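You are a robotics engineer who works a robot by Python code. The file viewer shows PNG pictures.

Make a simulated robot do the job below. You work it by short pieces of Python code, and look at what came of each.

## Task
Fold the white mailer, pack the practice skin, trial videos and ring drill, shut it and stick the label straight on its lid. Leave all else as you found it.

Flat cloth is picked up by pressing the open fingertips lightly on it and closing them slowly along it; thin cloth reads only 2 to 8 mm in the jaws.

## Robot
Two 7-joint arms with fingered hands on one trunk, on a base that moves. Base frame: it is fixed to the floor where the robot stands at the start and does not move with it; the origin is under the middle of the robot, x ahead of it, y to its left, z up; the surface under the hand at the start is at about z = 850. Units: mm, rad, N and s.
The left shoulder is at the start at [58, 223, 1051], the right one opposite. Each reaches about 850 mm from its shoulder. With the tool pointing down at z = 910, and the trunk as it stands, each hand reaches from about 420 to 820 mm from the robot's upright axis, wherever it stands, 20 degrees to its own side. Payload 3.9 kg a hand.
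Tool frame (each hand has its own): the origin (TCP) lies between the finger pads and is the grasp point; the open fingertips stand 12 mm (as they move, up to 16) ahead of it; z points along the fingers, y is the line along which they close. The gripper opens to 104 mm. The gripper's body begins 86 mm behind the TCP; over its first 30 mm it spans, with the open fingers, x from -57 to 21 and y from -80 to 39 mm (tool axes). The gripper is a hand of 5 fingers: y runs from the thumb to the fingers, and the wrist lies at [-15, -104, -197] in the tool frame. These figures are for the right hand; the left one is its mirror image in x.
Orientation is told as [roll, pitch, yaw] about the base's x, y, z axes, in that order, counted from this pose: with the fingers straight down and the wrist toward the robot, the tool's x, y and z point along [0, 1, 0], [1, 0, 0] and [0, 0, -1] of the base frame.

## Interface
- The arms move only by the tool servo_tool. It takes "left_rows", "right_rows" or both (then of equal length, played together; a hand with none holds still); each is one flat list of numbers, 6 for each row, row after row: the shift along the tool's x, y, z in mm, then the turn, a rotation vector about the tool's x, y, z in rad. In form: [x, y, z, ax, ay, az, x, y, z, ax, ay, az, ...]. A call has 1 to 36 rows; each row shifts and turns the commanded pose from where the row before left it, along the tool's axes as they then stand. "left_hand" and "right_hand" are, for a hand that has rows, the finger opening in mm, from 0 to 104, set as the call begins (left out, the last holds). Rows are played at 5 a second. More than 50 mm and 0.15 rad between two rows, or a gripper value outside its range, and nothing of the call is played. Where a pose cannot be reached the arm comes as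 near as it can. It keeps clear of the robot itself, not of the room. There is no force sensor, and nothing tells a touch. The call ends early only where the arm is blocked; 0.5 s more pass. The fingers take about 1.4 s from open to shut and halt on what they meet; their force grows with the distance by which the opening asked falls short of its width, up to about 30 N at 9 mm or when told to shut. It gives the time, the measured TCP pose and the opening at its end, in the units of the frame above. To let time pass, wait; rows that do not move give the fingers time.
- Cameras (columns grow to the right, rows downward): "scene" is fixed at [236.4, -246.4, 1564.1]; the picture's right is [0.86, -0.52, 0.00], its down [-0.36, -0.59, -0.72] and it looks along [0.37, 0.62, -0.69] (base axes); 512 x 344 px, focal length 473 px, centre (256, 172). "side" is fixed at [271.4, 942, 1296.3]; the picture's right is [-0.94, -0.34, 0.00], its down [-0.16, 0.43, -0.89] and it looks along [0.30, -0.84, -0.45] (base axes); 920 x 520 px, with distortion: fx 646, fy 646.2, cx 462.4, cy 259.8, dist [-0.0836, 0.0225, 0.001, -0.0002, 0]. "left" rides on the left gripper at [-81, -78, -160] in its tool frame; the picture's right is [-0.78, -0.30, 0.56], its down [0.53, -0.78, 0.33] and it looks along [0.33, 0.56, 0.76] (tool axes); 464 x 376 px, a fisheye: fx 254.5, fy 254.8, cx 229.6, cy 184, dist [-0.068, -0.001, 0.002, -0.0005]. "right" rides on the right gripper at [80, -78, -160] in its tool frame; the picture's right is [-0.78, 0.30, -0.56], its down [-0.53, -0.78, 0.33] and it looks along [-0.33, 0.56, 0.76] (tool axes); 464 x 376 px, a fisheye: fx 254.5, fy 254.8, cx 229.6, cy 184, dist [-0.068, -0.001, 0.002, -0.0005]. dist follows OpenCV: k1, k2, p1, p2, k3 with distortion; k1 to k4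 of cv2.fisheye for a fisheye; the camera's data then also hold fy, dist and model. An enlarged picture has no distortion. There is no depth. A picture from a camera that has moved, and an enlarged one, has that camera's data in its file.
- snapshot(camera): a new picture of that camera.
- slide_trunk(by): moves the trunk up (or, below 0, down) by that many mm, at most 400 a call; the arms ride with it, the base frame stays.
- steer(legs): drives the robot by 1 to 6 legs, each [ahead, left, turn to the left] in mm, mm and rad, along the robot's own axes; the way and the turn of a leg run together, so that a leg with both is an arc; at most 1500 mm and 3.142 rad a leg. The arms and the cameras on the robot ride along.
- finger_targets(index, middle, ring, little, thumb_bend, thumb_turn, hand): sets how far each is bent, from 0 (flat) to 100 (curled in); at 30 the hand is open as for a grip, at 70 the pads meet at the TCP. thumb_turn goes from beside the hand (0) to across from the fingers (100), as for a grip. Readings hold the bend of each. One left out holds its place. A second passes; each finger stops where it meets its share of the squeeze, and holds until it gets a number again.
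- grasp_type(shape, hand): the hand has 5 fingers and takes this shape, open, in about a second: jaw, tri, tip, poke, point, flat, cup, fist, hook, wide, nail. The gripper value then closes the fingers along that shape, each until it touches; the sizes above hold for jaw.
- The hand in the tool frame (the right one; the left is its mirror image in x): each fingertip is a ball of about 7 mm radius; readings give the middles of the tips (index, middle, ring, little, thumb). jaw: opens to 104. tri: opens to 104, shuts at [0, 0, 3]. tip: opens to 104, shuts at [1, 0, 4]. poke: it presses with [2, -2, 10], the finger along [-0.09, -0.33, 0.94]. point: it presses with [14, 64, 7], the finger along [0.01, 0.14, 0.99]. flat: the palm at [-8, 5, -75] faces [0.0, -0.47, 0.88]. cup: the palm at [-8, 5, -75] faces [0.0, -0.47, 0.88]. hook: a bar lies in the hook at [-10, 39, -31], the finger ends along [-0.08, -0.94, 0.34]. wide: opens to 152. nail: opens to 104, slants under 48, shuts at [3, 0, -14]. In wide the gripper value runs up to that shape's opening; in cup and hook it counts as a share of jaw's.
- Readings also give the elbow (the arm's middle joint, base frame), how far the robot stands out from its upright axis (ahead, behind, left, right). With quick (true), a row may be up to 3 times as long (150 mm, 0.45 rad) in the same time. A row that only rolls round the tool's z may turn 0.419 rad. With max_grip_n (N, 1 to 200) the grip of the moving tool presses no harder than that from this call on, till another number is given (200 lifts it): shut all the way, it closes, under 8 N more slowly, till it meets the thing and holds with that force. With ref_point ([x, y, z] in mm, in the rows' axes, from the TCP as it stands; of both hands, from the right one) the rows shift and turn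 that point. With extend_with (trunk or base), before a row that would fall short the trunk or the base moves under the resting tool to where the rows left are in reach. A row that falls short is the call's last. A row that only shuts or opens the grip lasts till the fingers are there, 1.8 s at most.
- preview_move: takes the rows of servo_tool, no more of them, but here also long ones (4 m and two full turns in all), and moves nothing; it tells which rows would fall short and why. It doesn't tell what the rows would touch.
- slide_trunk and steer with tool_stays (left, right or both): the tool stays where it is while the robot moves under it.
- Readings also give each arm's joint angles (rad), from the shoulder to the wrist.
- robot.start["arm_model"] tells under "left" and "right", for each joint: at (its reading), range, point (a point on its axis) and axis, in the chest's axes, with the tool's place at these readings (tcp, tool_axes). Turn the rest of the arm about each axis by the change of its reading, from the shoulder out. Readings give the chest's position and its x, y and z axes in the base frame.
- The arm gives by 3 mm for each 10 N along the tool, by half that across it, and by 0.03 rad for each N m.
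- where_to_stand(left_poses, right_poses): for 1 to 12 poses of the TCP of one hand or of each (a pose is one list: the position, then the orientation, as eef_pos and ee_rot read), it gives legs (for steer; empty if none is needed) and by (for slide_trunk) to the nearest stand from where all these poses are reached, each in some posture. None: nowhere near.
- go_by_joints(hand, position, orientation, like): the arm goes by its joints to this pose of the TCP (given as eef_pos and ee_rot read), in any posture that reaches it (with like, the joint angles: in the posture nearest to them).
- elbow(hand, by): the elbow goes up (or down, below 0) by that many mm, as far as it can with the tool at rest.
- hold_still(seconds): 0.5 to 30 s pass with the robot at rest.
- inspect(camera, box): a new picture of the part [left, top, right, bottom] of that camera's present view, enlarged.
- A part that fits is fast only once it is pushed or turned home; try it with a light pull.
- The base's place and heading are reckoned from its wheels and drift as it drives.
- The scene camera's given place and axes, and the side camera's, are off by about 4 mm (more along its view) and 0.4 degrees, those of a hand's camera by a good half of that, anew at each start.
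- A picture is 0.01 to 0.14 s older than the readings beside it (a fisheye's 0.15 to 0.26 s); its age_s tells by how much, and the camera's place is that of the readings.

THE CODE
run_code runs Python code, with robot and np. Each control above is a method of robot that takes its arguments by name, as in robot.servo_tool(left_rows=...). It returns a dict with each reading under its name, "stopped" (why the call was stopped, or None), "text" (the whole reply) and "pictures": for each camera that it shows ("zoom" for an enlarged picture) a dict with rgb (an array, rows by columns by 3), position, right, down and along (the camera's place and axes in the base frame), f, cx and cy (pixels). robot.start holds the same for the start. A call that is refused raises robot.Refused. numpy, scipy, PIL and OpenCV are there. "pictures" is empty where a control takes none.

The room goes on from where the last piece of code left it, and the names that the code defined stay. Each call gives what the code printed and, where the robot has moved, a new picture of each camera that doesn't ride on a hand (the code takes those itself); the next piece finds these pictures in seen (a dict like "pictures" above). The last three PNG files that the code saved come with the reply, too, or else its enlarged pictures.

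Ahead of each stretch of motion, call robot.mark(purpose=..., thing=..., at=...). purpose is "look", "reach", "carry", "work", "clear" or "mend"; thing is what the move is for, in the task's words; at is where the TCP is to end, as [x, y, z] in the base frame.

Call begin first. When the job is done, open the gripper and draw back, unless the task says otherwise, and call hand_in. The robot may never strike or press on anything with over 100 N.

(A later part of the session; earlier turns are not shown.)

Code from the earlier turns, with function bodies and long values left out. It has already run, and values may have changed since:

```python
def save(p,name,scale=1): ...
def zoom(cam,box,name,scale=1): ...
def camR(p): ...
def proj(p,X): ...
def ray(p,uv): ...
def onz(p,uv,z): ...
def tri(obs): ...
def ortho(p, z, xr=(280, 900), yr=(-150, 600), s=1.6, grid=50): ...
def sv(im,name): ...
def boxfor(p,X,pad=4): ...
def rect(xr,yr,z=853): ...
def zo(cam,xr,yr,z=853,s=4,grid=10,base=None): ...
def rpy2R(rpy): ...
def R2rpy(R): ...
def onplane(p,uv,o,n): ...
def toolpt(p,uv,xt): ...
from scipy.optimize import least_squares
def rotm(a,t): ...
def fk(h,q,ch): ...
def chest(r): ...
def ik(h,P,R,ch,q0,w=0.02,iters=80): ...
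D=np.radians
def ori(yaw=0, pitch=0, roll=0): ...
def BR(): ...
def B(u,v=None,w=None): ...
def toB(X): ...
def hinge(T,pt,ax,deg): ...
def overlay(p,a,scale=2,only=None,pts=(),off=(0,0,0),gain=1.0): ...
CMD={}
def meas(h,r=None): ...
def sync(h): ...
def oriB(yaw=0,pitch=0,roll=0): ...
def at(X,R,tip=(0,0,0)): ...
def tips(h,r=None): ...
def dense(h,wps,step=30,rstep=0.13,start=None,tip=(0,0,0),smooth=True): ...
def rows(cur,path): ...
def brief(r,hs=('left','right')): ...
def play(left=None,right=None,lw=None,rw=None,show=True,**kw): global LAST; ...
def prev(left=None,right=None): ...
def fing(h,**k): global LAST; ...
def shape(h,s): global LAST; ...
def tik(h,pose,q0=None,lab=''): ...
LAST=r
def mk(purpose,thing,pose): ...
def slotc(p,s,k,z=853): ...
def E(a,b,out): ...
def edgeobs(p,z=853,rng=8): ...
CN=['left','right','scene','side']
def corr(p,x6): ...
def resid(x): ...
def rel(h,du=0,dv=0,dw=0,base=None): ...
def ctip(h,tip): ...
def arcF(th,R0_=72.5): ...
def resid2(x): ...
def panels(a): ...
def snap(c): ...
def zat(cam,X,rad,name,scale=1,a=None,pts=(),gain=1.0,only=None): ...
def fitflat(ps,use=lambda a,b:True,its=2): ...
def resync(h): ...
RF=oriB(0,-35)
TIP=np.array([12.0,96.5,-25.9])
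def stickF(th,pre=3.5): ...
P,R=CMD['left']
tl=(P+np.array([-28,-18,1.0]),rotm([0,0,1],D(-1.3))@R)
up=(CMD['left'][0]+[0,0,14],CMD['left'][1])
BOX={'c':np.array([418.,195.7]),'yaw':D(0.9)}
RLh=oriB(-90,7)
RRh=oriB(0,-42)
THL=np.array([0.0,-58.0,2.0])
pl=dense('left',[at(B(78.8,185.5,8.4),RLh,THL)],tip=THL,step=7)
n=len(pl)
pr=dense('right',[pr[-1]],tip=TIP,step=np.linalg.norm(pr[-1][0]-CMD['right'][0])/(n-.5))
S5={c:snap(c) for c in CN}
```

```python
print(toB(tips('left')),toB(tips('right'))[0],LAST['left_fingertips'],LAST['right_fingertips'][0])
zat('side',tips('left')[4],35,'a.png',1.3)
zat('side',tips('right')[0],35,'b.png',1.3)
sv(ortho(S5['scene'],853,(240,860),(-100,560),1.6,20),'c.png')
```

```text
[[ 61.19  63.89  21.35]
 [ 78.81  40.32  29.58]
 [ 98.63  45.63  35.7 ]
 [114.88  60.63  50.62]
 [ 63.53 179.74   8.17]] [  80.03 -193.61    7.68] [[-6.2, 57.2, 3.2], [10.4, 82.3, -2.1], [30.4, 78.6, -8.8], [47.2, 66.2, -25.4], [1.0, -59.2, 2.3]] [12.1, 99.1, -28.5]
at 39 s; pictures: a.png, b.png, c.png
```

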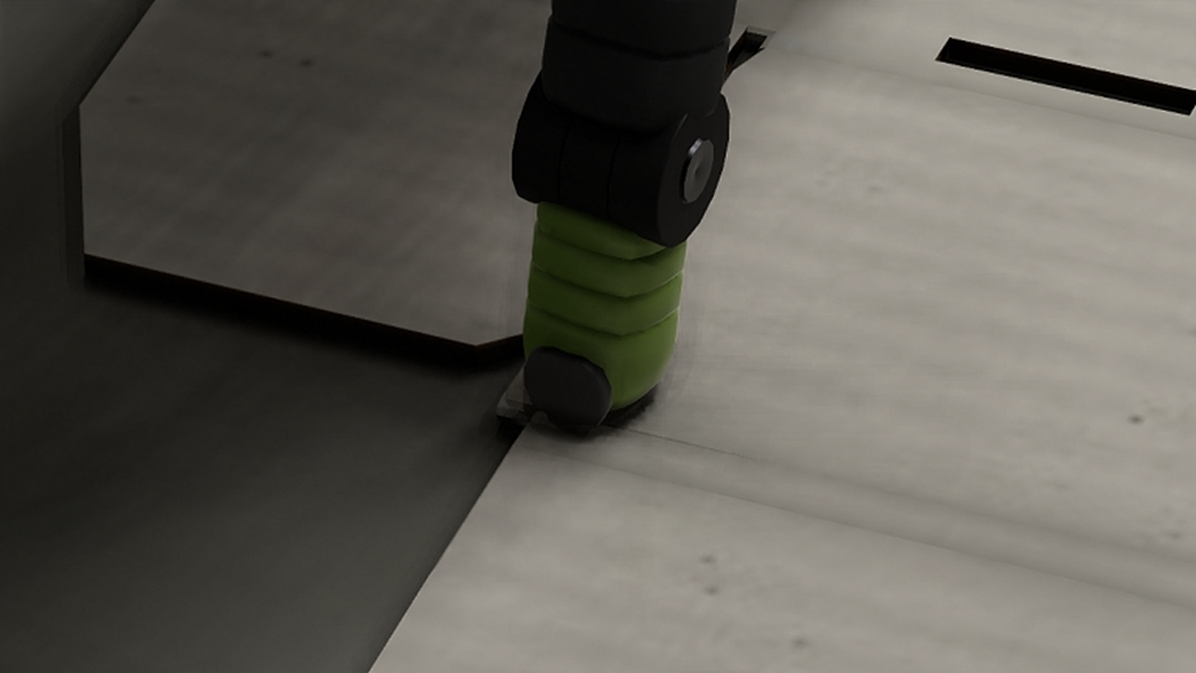

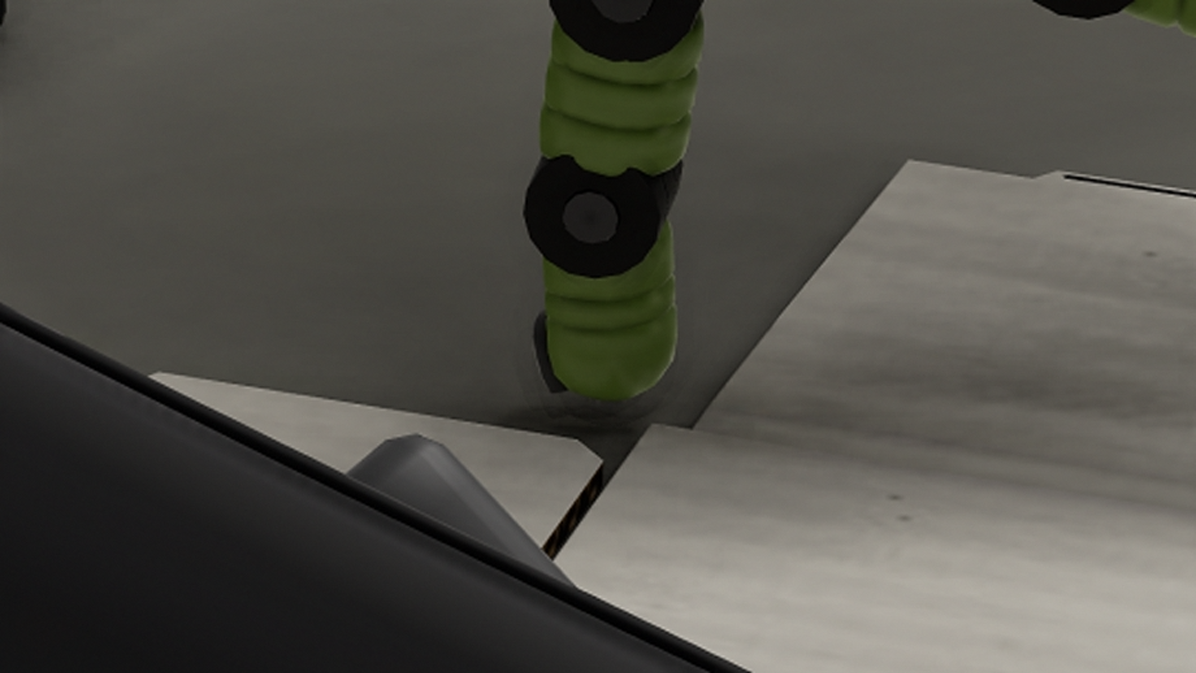

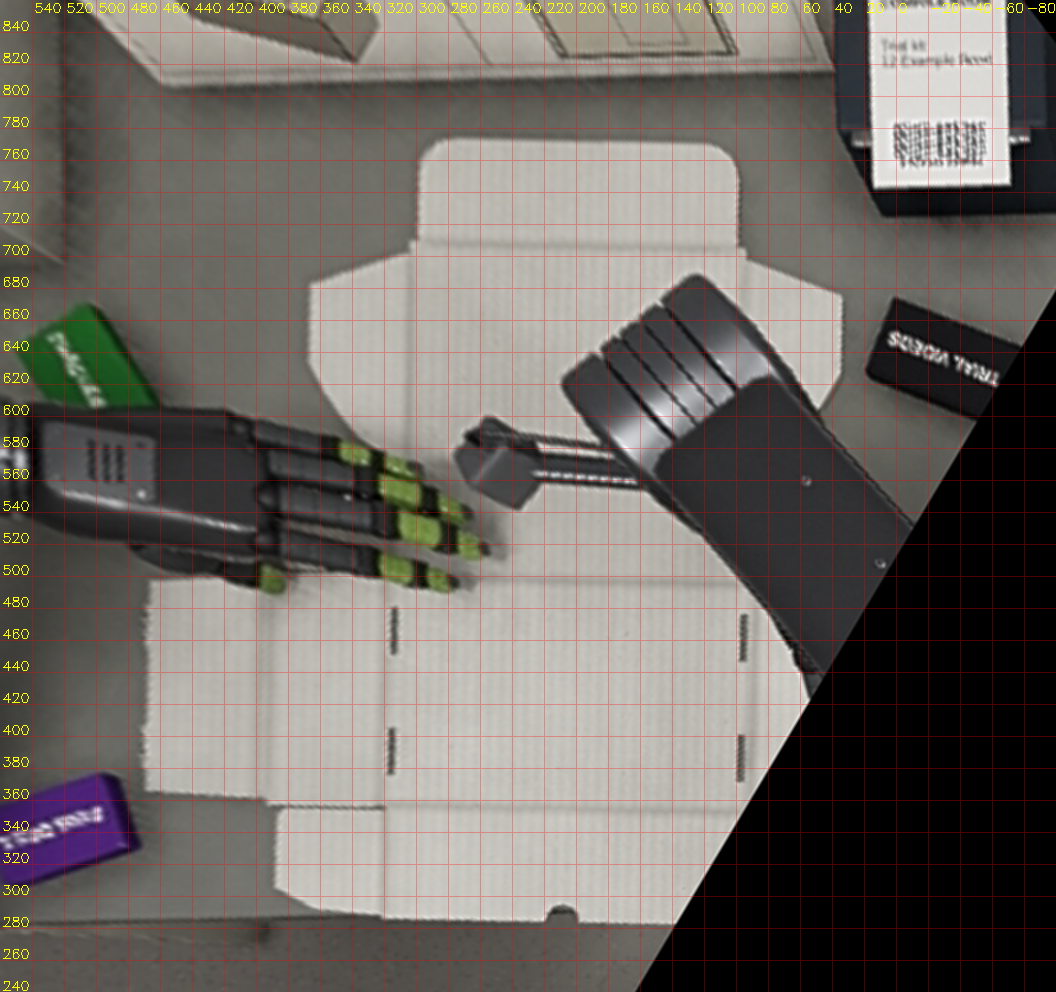

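```python
THL=np.array([0.5,-59.2,2.2]); TIP=np.array([12.1,97.5,-26.5])
RLh=CMD['left'][1]; RRh=CMD['right'][1]
pl=dense('left',[at(B(68,183,14),RLh,THL)+(8,),at(B(84,190,13),RLh,THL)+(12,),at(B(85,190,6.0),RLh,THL)+(4,)],tip=THL)
P,R=CMD['right']; pr=[(P+[0,0,-0.6],R),(P+[0,0,-1.3],R)]; pr+= [pr[-1]]*(len(pl)-2)
old=dict(BOX); BOX={'c':np.array([414.,198.]),'yaw':D(0.9)}
RLh=oriB(-90,7); RRh=oriB(0,-42)
pl2=dense('left',[at(B(78.5,185,6.0),RLh,THL)],tip=THL,step=6,start=pl[-1]); n=len(pl2)
tg=at(B(76.5,-188,5.8),RRh,TIP)
pr2=[(pr[-1][0]+(tg[0]-pr[-1][0])*(i+1)/n,RRh) for i in range(n)]
mk('mend','white mailer',pl2[-1])
play(pl+pl2,pr+pr2)
S5={c:snap(c) for c in CN}; fitflat([S5[c] for c in ('left','scene','side')],its=3)
print(toB(tips('left'))[4],toB(tips('right'))[0],LAST['left_fingertips'][4],LAST['right_fingertips'][0])
sv(overlay(S5['scene'],{},2.5),'a.png'); zat('side',tips('left')[4],35,'b.png',1.3)
```

```text
t 42.0 stopped None
  left box [ 78.4 127.   16.4] rpy [  0.2  -7.2 -89. ] meas-cmd [0.4 0.5 1. ] [-0.2 -0.2  0.1] w 102.3 bend [32.0, 16.0, 16.0, 17.0, 33.0, 98.0] q [ 0.99  0.43 -0.78  1.09  1.55 -1.38 -1.19]
  right box [ -13.  -199.2   52.6] rpy [-0.2 41.7  0.7] meas-cmd [0.7 0.9 1.3] [-0.2 -0.3 -0.1] w 140.8 bend [3.0, 72.0, 72.0, 72.0, 34.0, 97.0] q [ 1.64  0.66 -1.85  1.43  1.69 -1.38  0.72]
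box [411.28 199.81] 0.09 n 371 med 0.61
[ 78.64 184.79   7.37] [  77.87 -189.32    7.42] [0.2, -59.2, 1.6] [10.9, 93.9, -23.1]
at 42 s; pictures: scene, side, a.png, b.png
```

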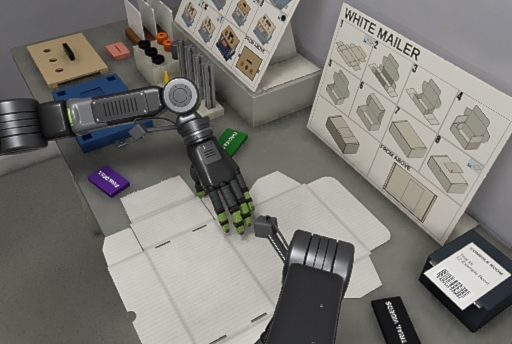

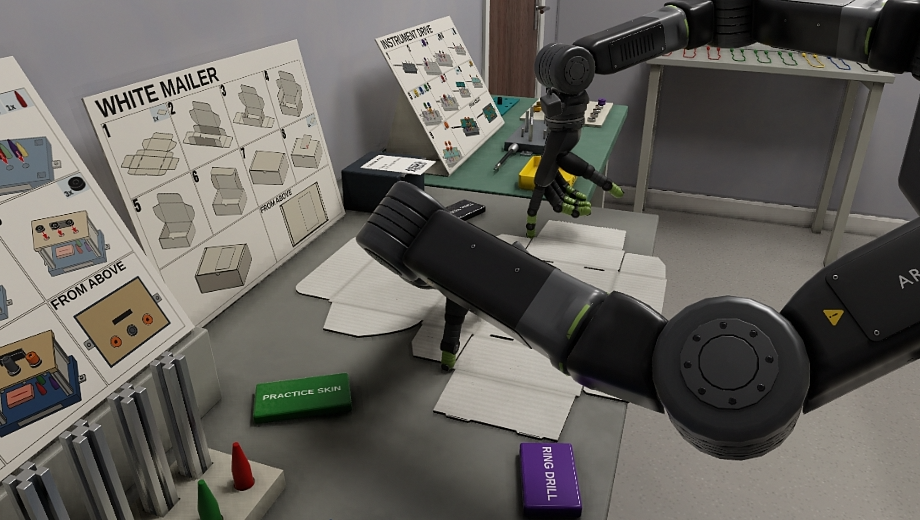

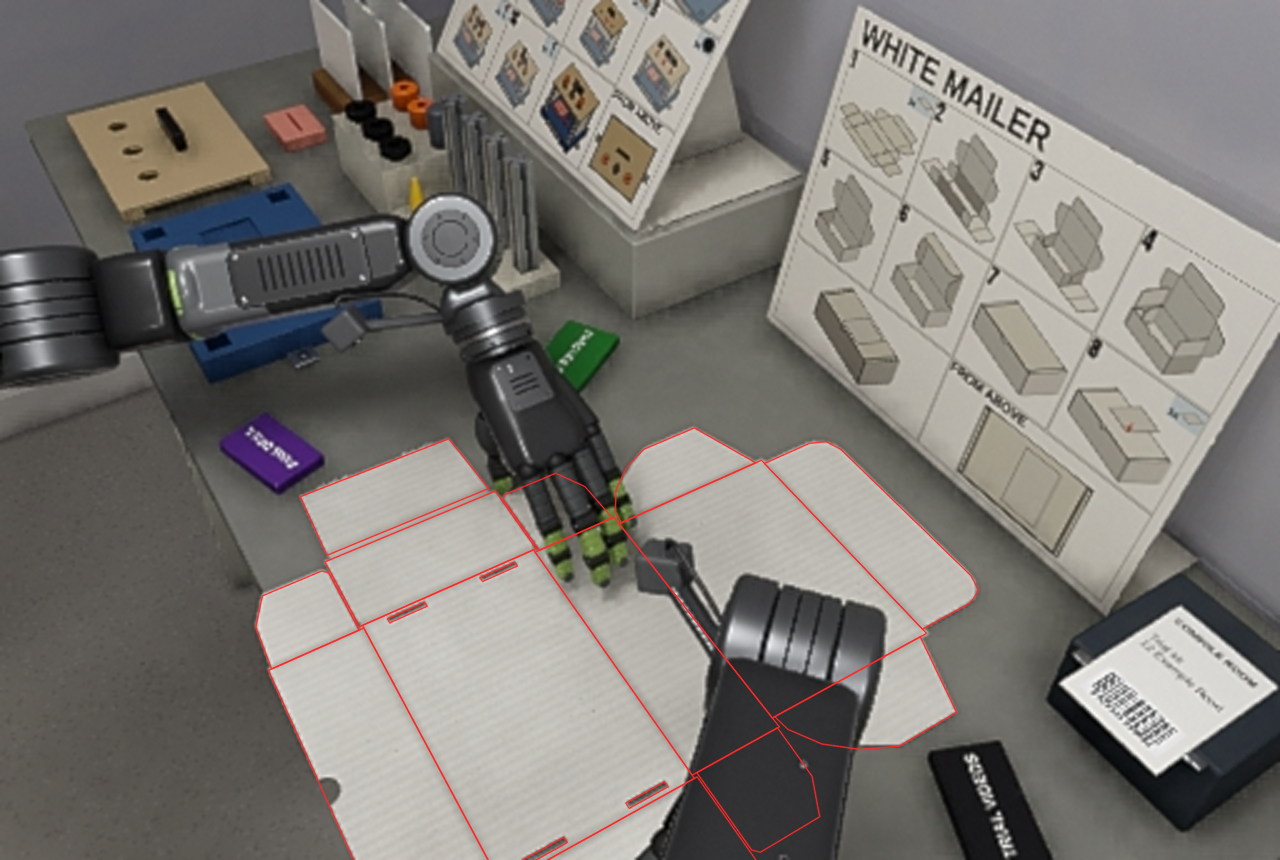

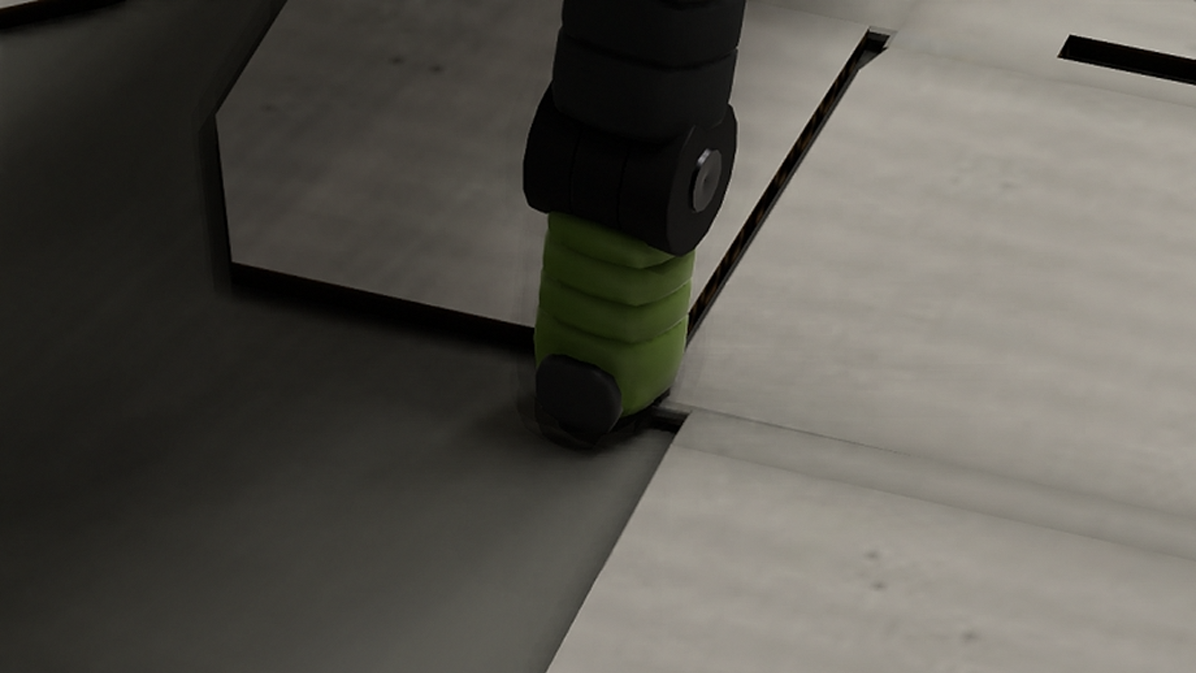

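```python
mk('carry','white mailer',(CMD['left'][0]+[-81,0,0],None))
r=robot.steer(legs=[[-81,0,0]]); LAST=r; print(r['stopped'],r['robot x, y, heading'],r['chest position'])
for h in ('left','right'): CMD[h]=(CMD[h][0]+[-81,0,0],CMD[h][1]); resync(h)
brief(r)
BOX['c']=BOX['c']+[-81,0]
S5={c:snap(c) for c in CN}
for c in ('left','right','scene','side'): fitflat([S5[c]],its=3)
print(toB(tips('left'))[4],toB(tips('right'))[0],LAST['left_fingertips'][4],LAST['right_fingertips'][0])
sv(overlay(S5['left'],{},2.5),'a.png');sv(overlay(S5['right'],{},2.5),'b.png')
```

```text
None [-138.7, 205.9, -0.005] [-160.7, 208.0, 1190.5]
left aim offset [ 1.4 -0.7  2.2] [0.5 0.9 0.7]
right aim offset [ 1.7 -0.3  1.2] [0.8 0.2 0.6]
t 43.7 stopped None
  left box [ -1.7 125.6  17. ] rpy [  0.1  -7.  -88.9] meas-cmd [-1.   0.3 -0.6] [ 0.  -0.1  0.2] w 102.7 bend [32.0, 16.0, 16.0, 17.0, 33.0, 97.0] q [ 0.99  0.42 -0.78  1.08  1.55 -1.38 -1.19]
  right box [ -88.  -202.1   53. ] rpy [ 0.1 41.5  1. ] meas-cmd [-0.5  0.1  0.5] [ 0.1 -0.5  0. ] w 145.2 bend [0.0, 72.0, 72.0, 72.0, 34.0, 97.0] q [ 1.64  0.67 -1.85  1.43  1.69 -1.38  0.72]
box [331.83 201.11] -1.14 n 49 med 0.88
box [333.02 200.97] -1.19 n 26 med 0.21
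box [331.86 199.87] -1.06 n 43 med 0.33
box [328.96 198.57] -0.89 n 51 med 0.63
[ 75.23 185.53   7.22] [  87.15 -185.64    8.3 ] [-1.2, -58.3, 2.7] [12.5, 96.9, -26.0]
at 44 s; pictures: scene, side, a.png, b.png
```

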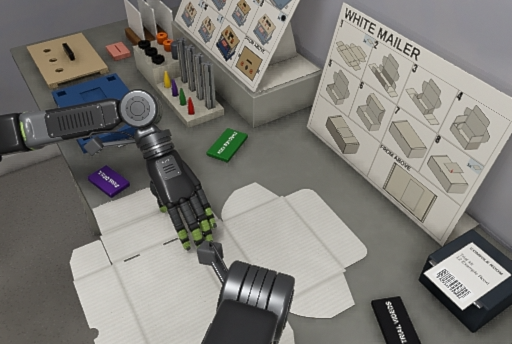

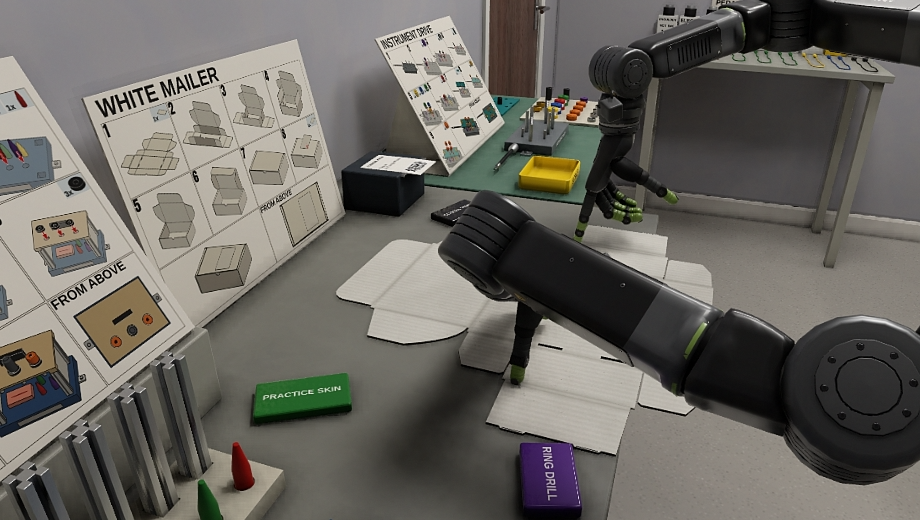

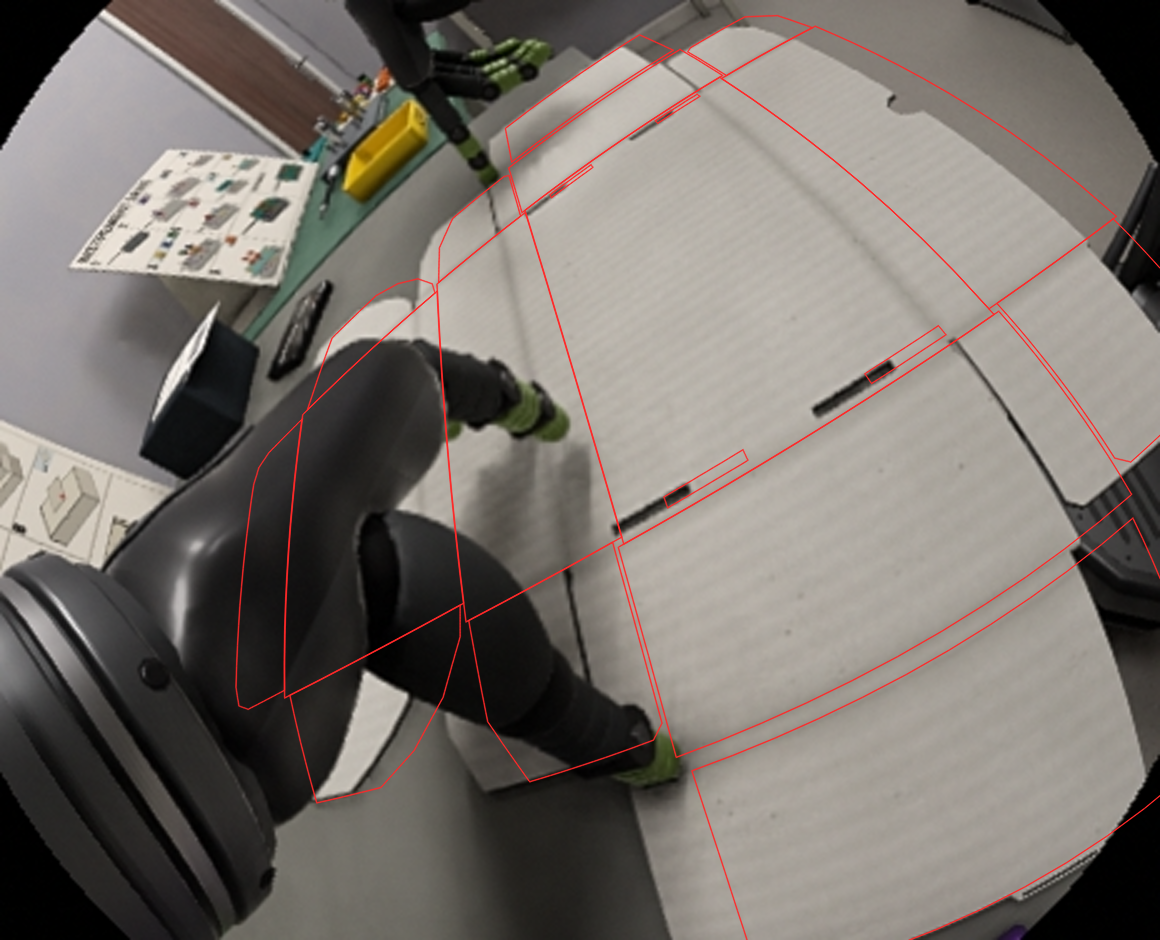

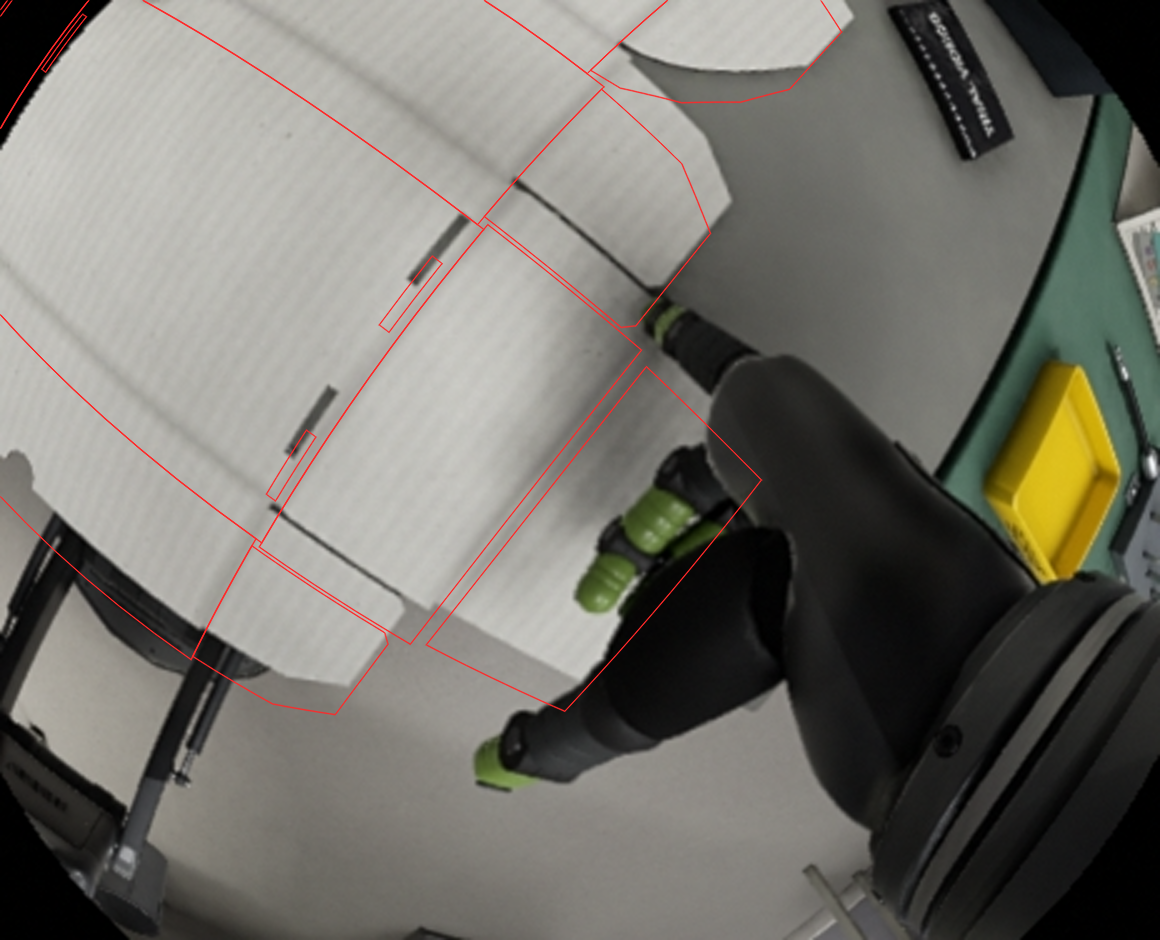

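```python
BOX={'c':np.array([349.,200.]),'yaw':D(-1.0)}
for c in ('left','right','side','scene'): fitflat([S5[c]],its=3)
fitflat([S5[c] for c in ('left','right','scene')],its=3)
print(toB(tips('left'))[4],toB(tips('right'))[0])
sv(overlay(S5['scene'],{},2.5),'a.png')
zat('side',B(-110,160,0),70,'b.png',1.3,a={})
```

```text
box [348.94 201.04] -1.2 n 123 med 0.79
box [348.39 200.69] -1.21 n 68 med 0.27
box [349.21 198.3 ] -0.98 n 116 med 0.37
box [349.26 199.5 ] -1.04 n 108 med 0.22
box [349.01 200.3 ] -1.21 n 299 med 0.61
[ 54.21 183.78   7.22] [  68.15 -187.31    8.3 ]
at 44 s; pictures: a.png, b.png
```

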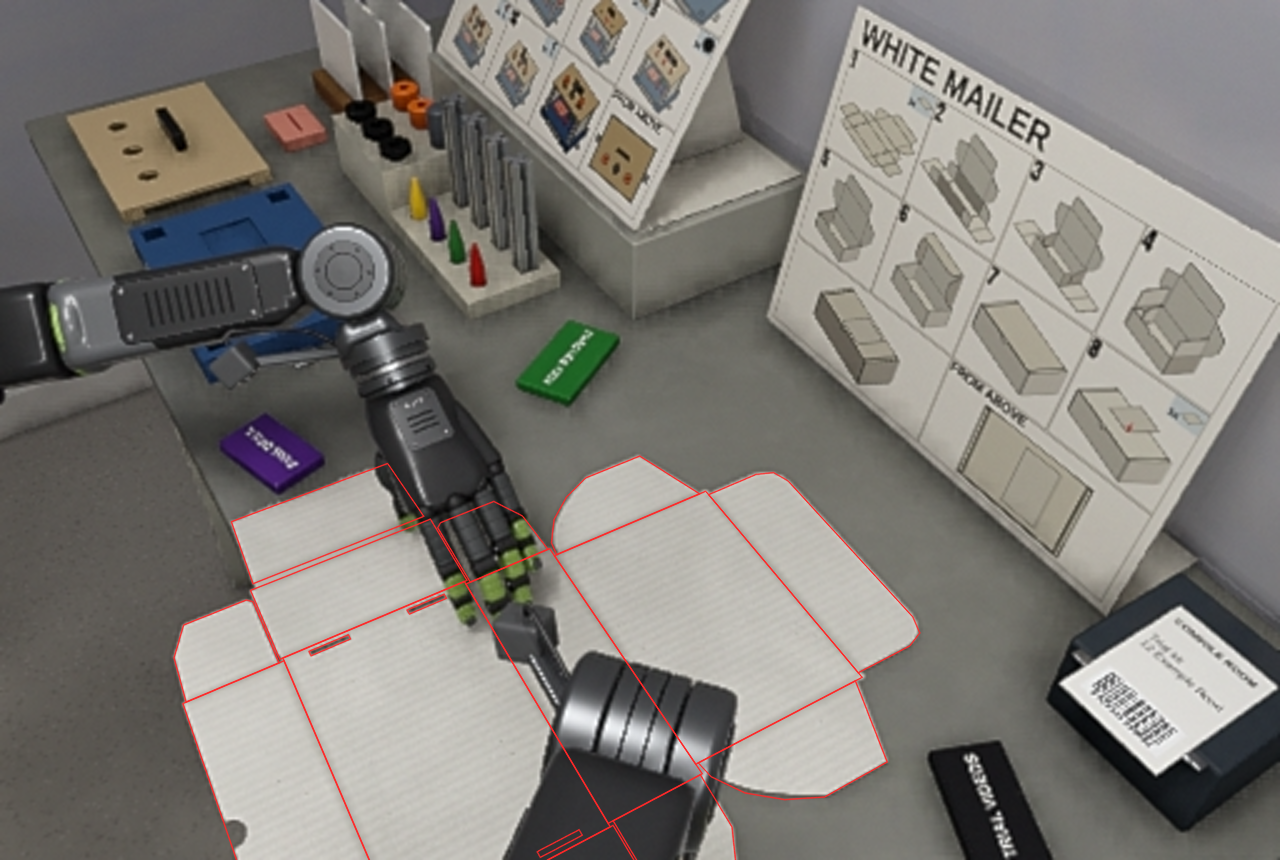

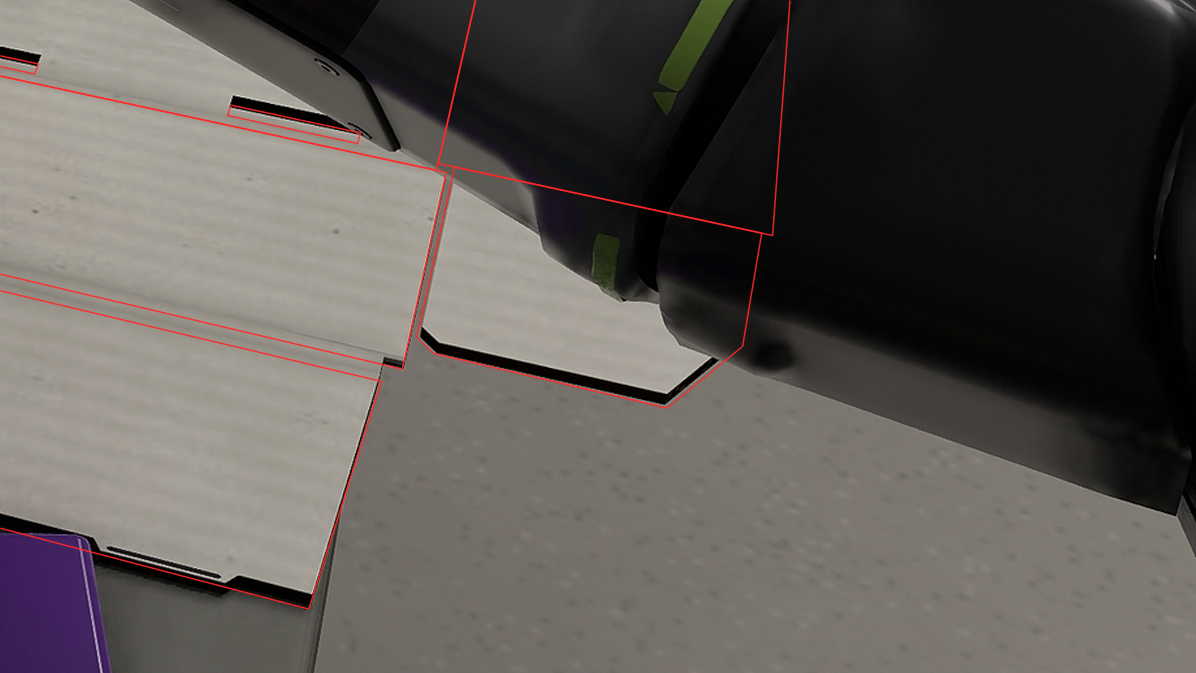

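```python
TIP=np.array([12.1,96.5,-25.3]); RF=oriB(0,-20); RH=oriB(-90)
upl=(CMD['left'][0]+[0,0,12],CMD['left'][1]); upr=(CMD['right'][0]+[0,0,12],CMD['right'][1])
pl=dense('left',[upl+(8,),(B(15,20,26),RH,18),(B(12,12,15),RH,6),(B(12,12,6),RH,4)])
pr=dense('right',[upr+(12,),at(B(-120,-80,40),oriB(0,-26),TIP),at(B(-160,-55,15),RF,TIP)+(20,),at(B(-160,-50,-16),RF,TIP)+(14,),at(B(-145,-50,-18),RF,TIP)+(10,)],tip=TIP,step=35)
print(len(pl),len(pr)); prev(pl,pr)
mk('reach','white mailer, front wall',pr[-1])
play(pl,pr); print(toB(tips('left')),toB(tips('right'))[0])
sv(overlay(snap('left'),{},2.5),'a.png')
```

```text
15 16
every row is in reach
left fingertips at the last pose, as now bent (base frame): [[355.0, 154.0, 853.0], [371.0, 129.0, 858.0], [390.0, 133.0, 864.0], [407.0, 145.0, 881.0], [362.0, 271.0, 854.0]]
right fingertips at the last pose, as now bent (base frame): [[206.0, 154.0, 832.0], [107.0, 133.0, 839.0], [108.0, 117.0, 841.0], [113.0, 103.0, 851.0], [48.0, 145.0, 857.0]]
t 47.6 stopped None
  left box [12.2 12.1 10.4] rpy [  0.2   0.  -90.9] meas-cmd [0.2 0.1 4.4] [-0.  -0.2  0.3] w 102.2 bend [32.0, 16.0, 16.0, 17.0, 33.0, 97.0] q [ 0.98  0.28 -0.93  1.28  1.35 -1.32 -0.87]
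  right box [-243.2  -61.9   -9.8] rpy [ 0.1 19.4 -1.2] meas-cmd [ 1.2  0.2 -1. ] [ 0.1 -0.6 -0. ] w 143.2 bend [0.0, 72.0, 72.0, 72.0, 34.0, 97.0] q [ 1.51  0.44 -2.05  2.38  0.85 -1.43  2.1 ]
[[  6.33 -45.17   7.18]
 [ 23.03 -70.19  12.53]
 [ 43.   -66.39  19.29]
 [ 59.69 -53.91  35.94]
 [ 12.17  70.46   8.1 ]] [-144.89  -49.97  -17.7 ]
at 48 s; pictures: scene, side, a.png
```

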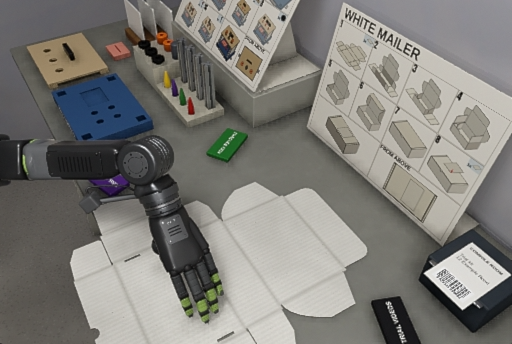

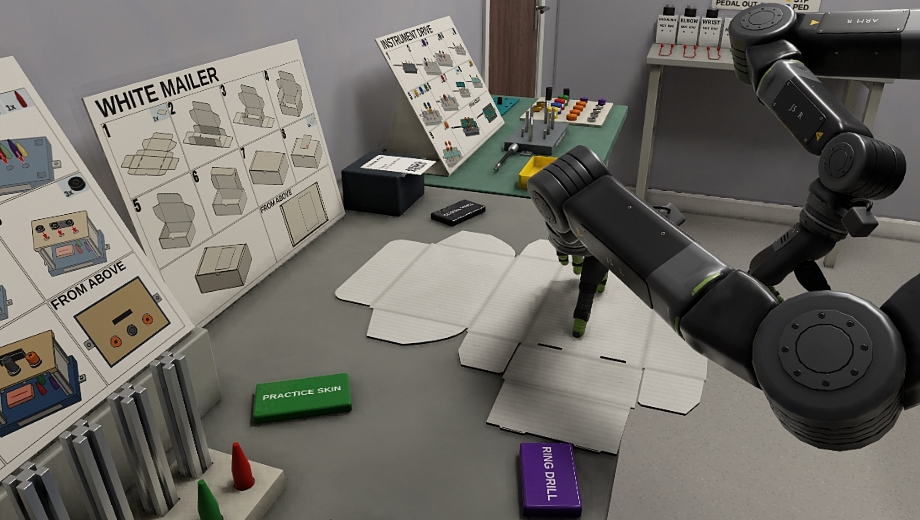

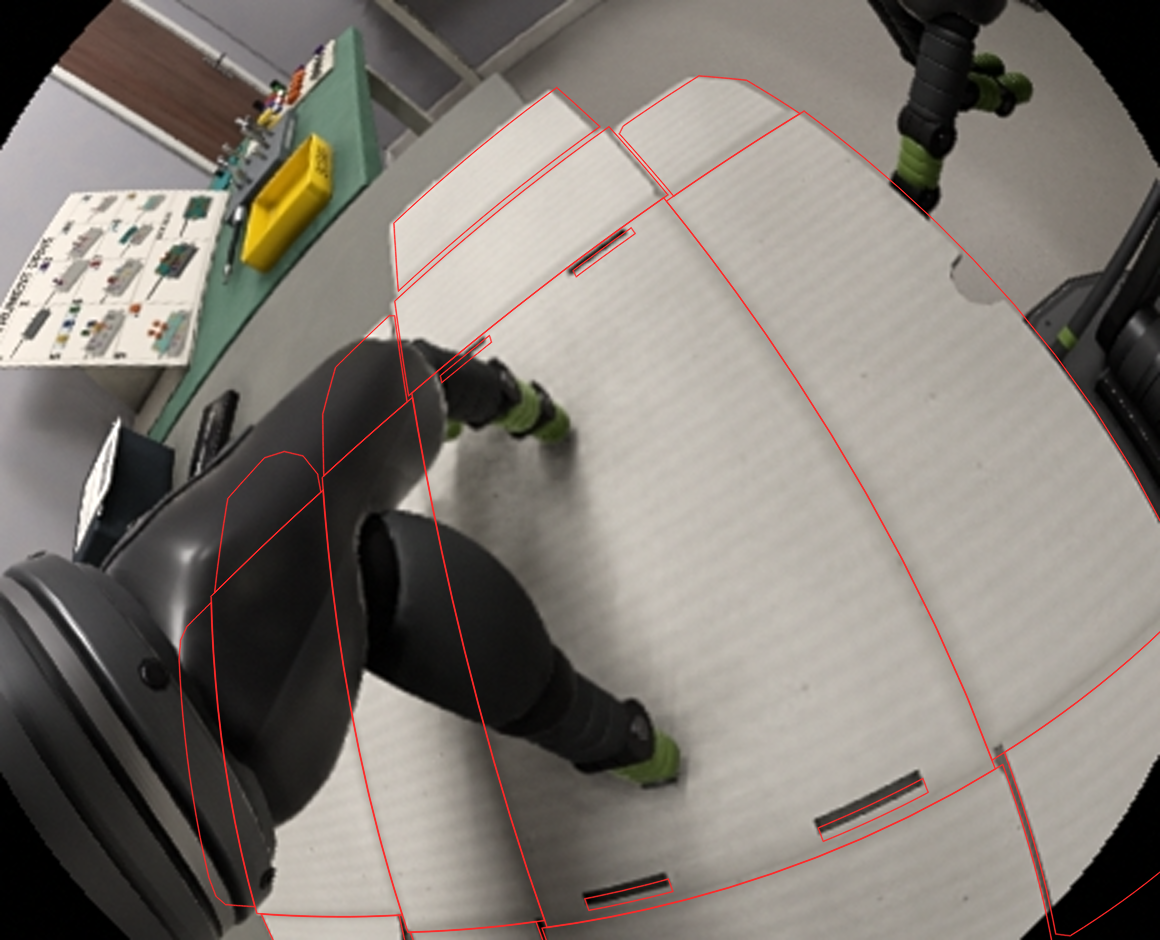

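```python
def wallF(th,r,n,v=-50):
    t=D(th); return np.array([-70.7-r*np.cos(t)-n*np.sin(t),v,1.25+r*np.sin(t)-n*np.cos(t)])
def liftF(th):
    if th<=60: return wallF(th,71.9,1.25)+[-1.3,0,-12.3]
    return wallF(th,np.interp(th,[60,100],[61.5,56]),8.8)
pr=[at(B(liftF(t)),RF,TIP) for t in (0,6,14,24,35,47,59,71,83,94,103,108)]
mk('work','white mailer, front wall',pr[-1])
play(None,pr); print(toB(tips('right'))[0],LAST['right_fingertips'][0]); brief(LAST,['left'])
sv(overlay(snap('left'),{'F':105},2.5),'a.png')
zat('side',B(-70,160,35),70,'b.png',1.3,a={'F':105})
```

```text
t 50.5 stopped None
  right box [-162.5  -62.7   64.8] rpy [-0.1 19.8 -1.5] meas-cmd [-1.4 -0.6 -1.7] [-0.1 -0.2 -0.3] w 141.3 bend [2.0, 72.0, 72.0, 72.0, 34.0, 97.0] q [ 1.71  0.54 -1.87  2.24  1.19 -1.38  1.79]
[-65.71 -45.49  55.42] [17.7, 94.2, -23.9]
t 50.5 stopped None
  left box [12.9 10.  10.6] rpy [  0.3   0.1 -90.9] meas-cmd [ 0.9 -2.   4.6] [ 0.1 -0.3  0.3] w 103.8 bend [31.0, 16.0, 16.0, 17.0, 33.0, 99.0] q [ 0.99  0.28 -0.93  1.28  1.35 -1.32 -0.86]
at 51 s; pictures: scene, side, a.png, b.png
```

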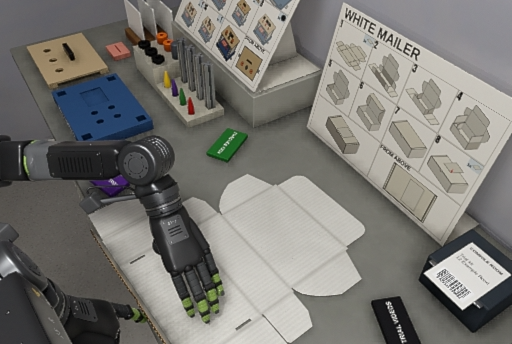

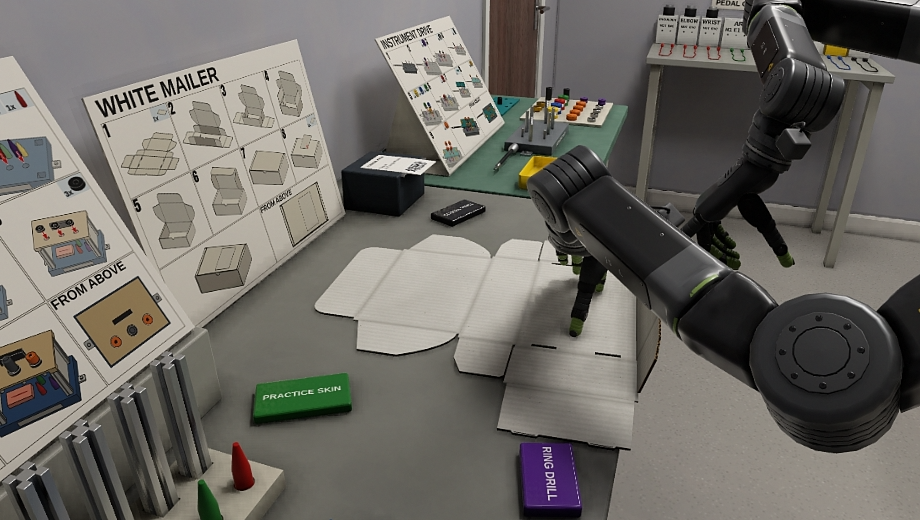

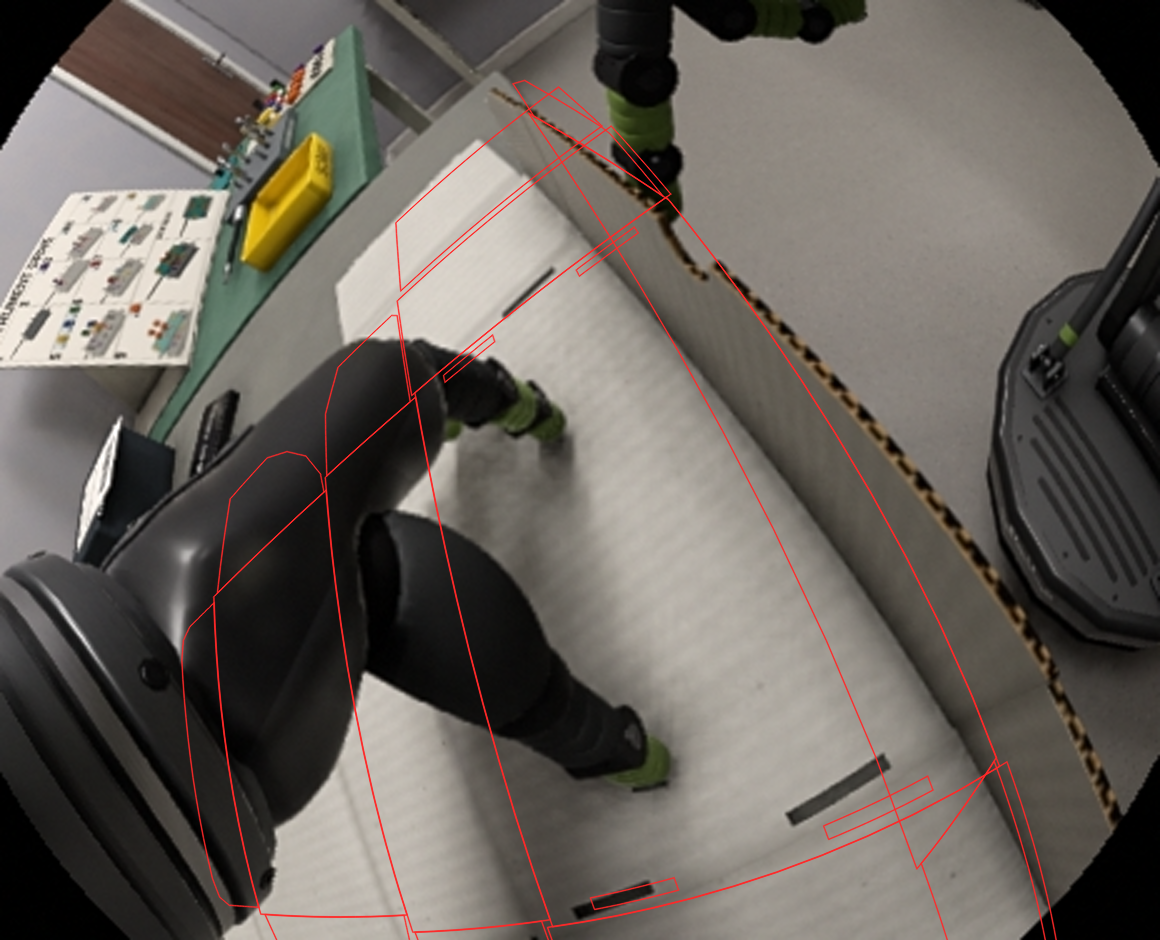

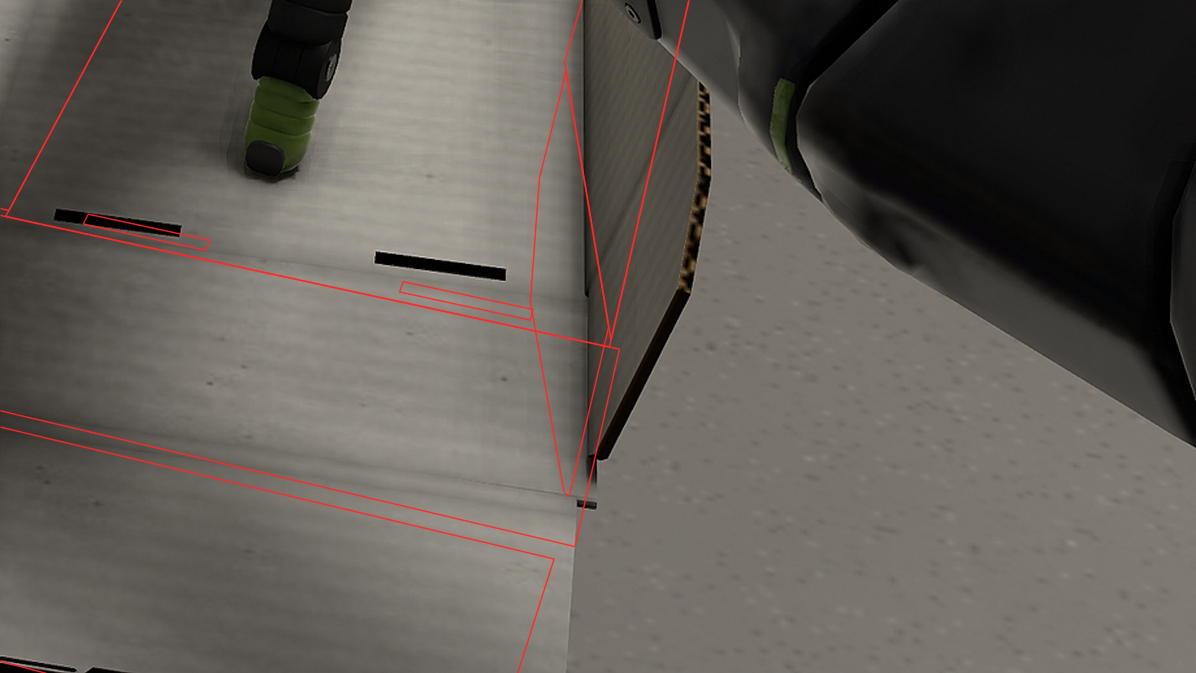

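```python
S6={c:snap(c) for c in CN}
def fitpts(obs,a,free=(),pose=True):
    """obs: list of (pic,uv,panel,vertex index or box point)"""
    a=dict(a); b0=dict(BOX)
    def f(t):
        if pose: BOX['c']=b0['c']+t[:2]; BOX['yaw']=b0['yaw']+D(t[2])
        for i,k in enumerate(free): a[k]=t[3+i]
        pn=panels(a); out=[]
        for p,uv,n,i in obs:
            X=B(pn[n][i]) if n else B(i); d=ray(p,uv)[0]; e=X-p['position']; out+=list(e-d*(e@d))
        return np.r_[out,t[:3]*1e-3]
    s=least_squares(f,np.r_[0,0,0,[a.get(k,0) for k in free]]); res=f(s.x)[:-3].reshape(-1,3)
    print('box',BOX['c'].round(1),np.degrees(BOX['yaw']).round(2),{k:round(a[k],1) for k in free},np.linalg.norm(res,axis=1).round(1)); return a
fitpts([(S6['scene'],(246,174),'fL',5),(S6['scene'],(362,277),'fR',5),(S6['side'],(358,349),'fL',5),(S6['side'],(499,429),'iL',2),(S6['side'],(629,448),'iL',1)],{})
back=lambda a,b:min(a[0],b[0])>-75
for c in ('left','side','scene'): fitflat([S6[c]],use=back,its=3)
fitflat([S6[c] for c in ('left','scene')],use=back,its=3)
print(toB(tips('left')),toB(tips('right'))[0])
zat('side',B(-70,160,35),70,'b.png',1.3,a={'F':78})
sv(overlay(S6['left'],{'F':78},2.5),'a.png'); sv(overlay(S6['right'],{'F':78},2.5),'c.png')
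```

```text
box [372.3 195.4] 7.28 {} [2.3 1.9 3.2 0.9 4.1]
box [372.62 196.07] 6.29 n 42 med 0.29
box [370.62 196.23] 6.6 n 99 med 0.35
box [370.74 197.16] 6.61 n 103 med 0.22
box [370.82 196.75] 6.7 n 145 med 0.31
[[-19.85 -43.34   8.32]
 [ -7.75 -68.78  12.67]
 [ 12.53 -67.77  19.47]
 [ 30.75 -57.71  36.17]
 [  3.36  72.     9.57]] [-92.59 -29.94  55.42]
at 51 s; pictures: b.png, a.png, c.png
```

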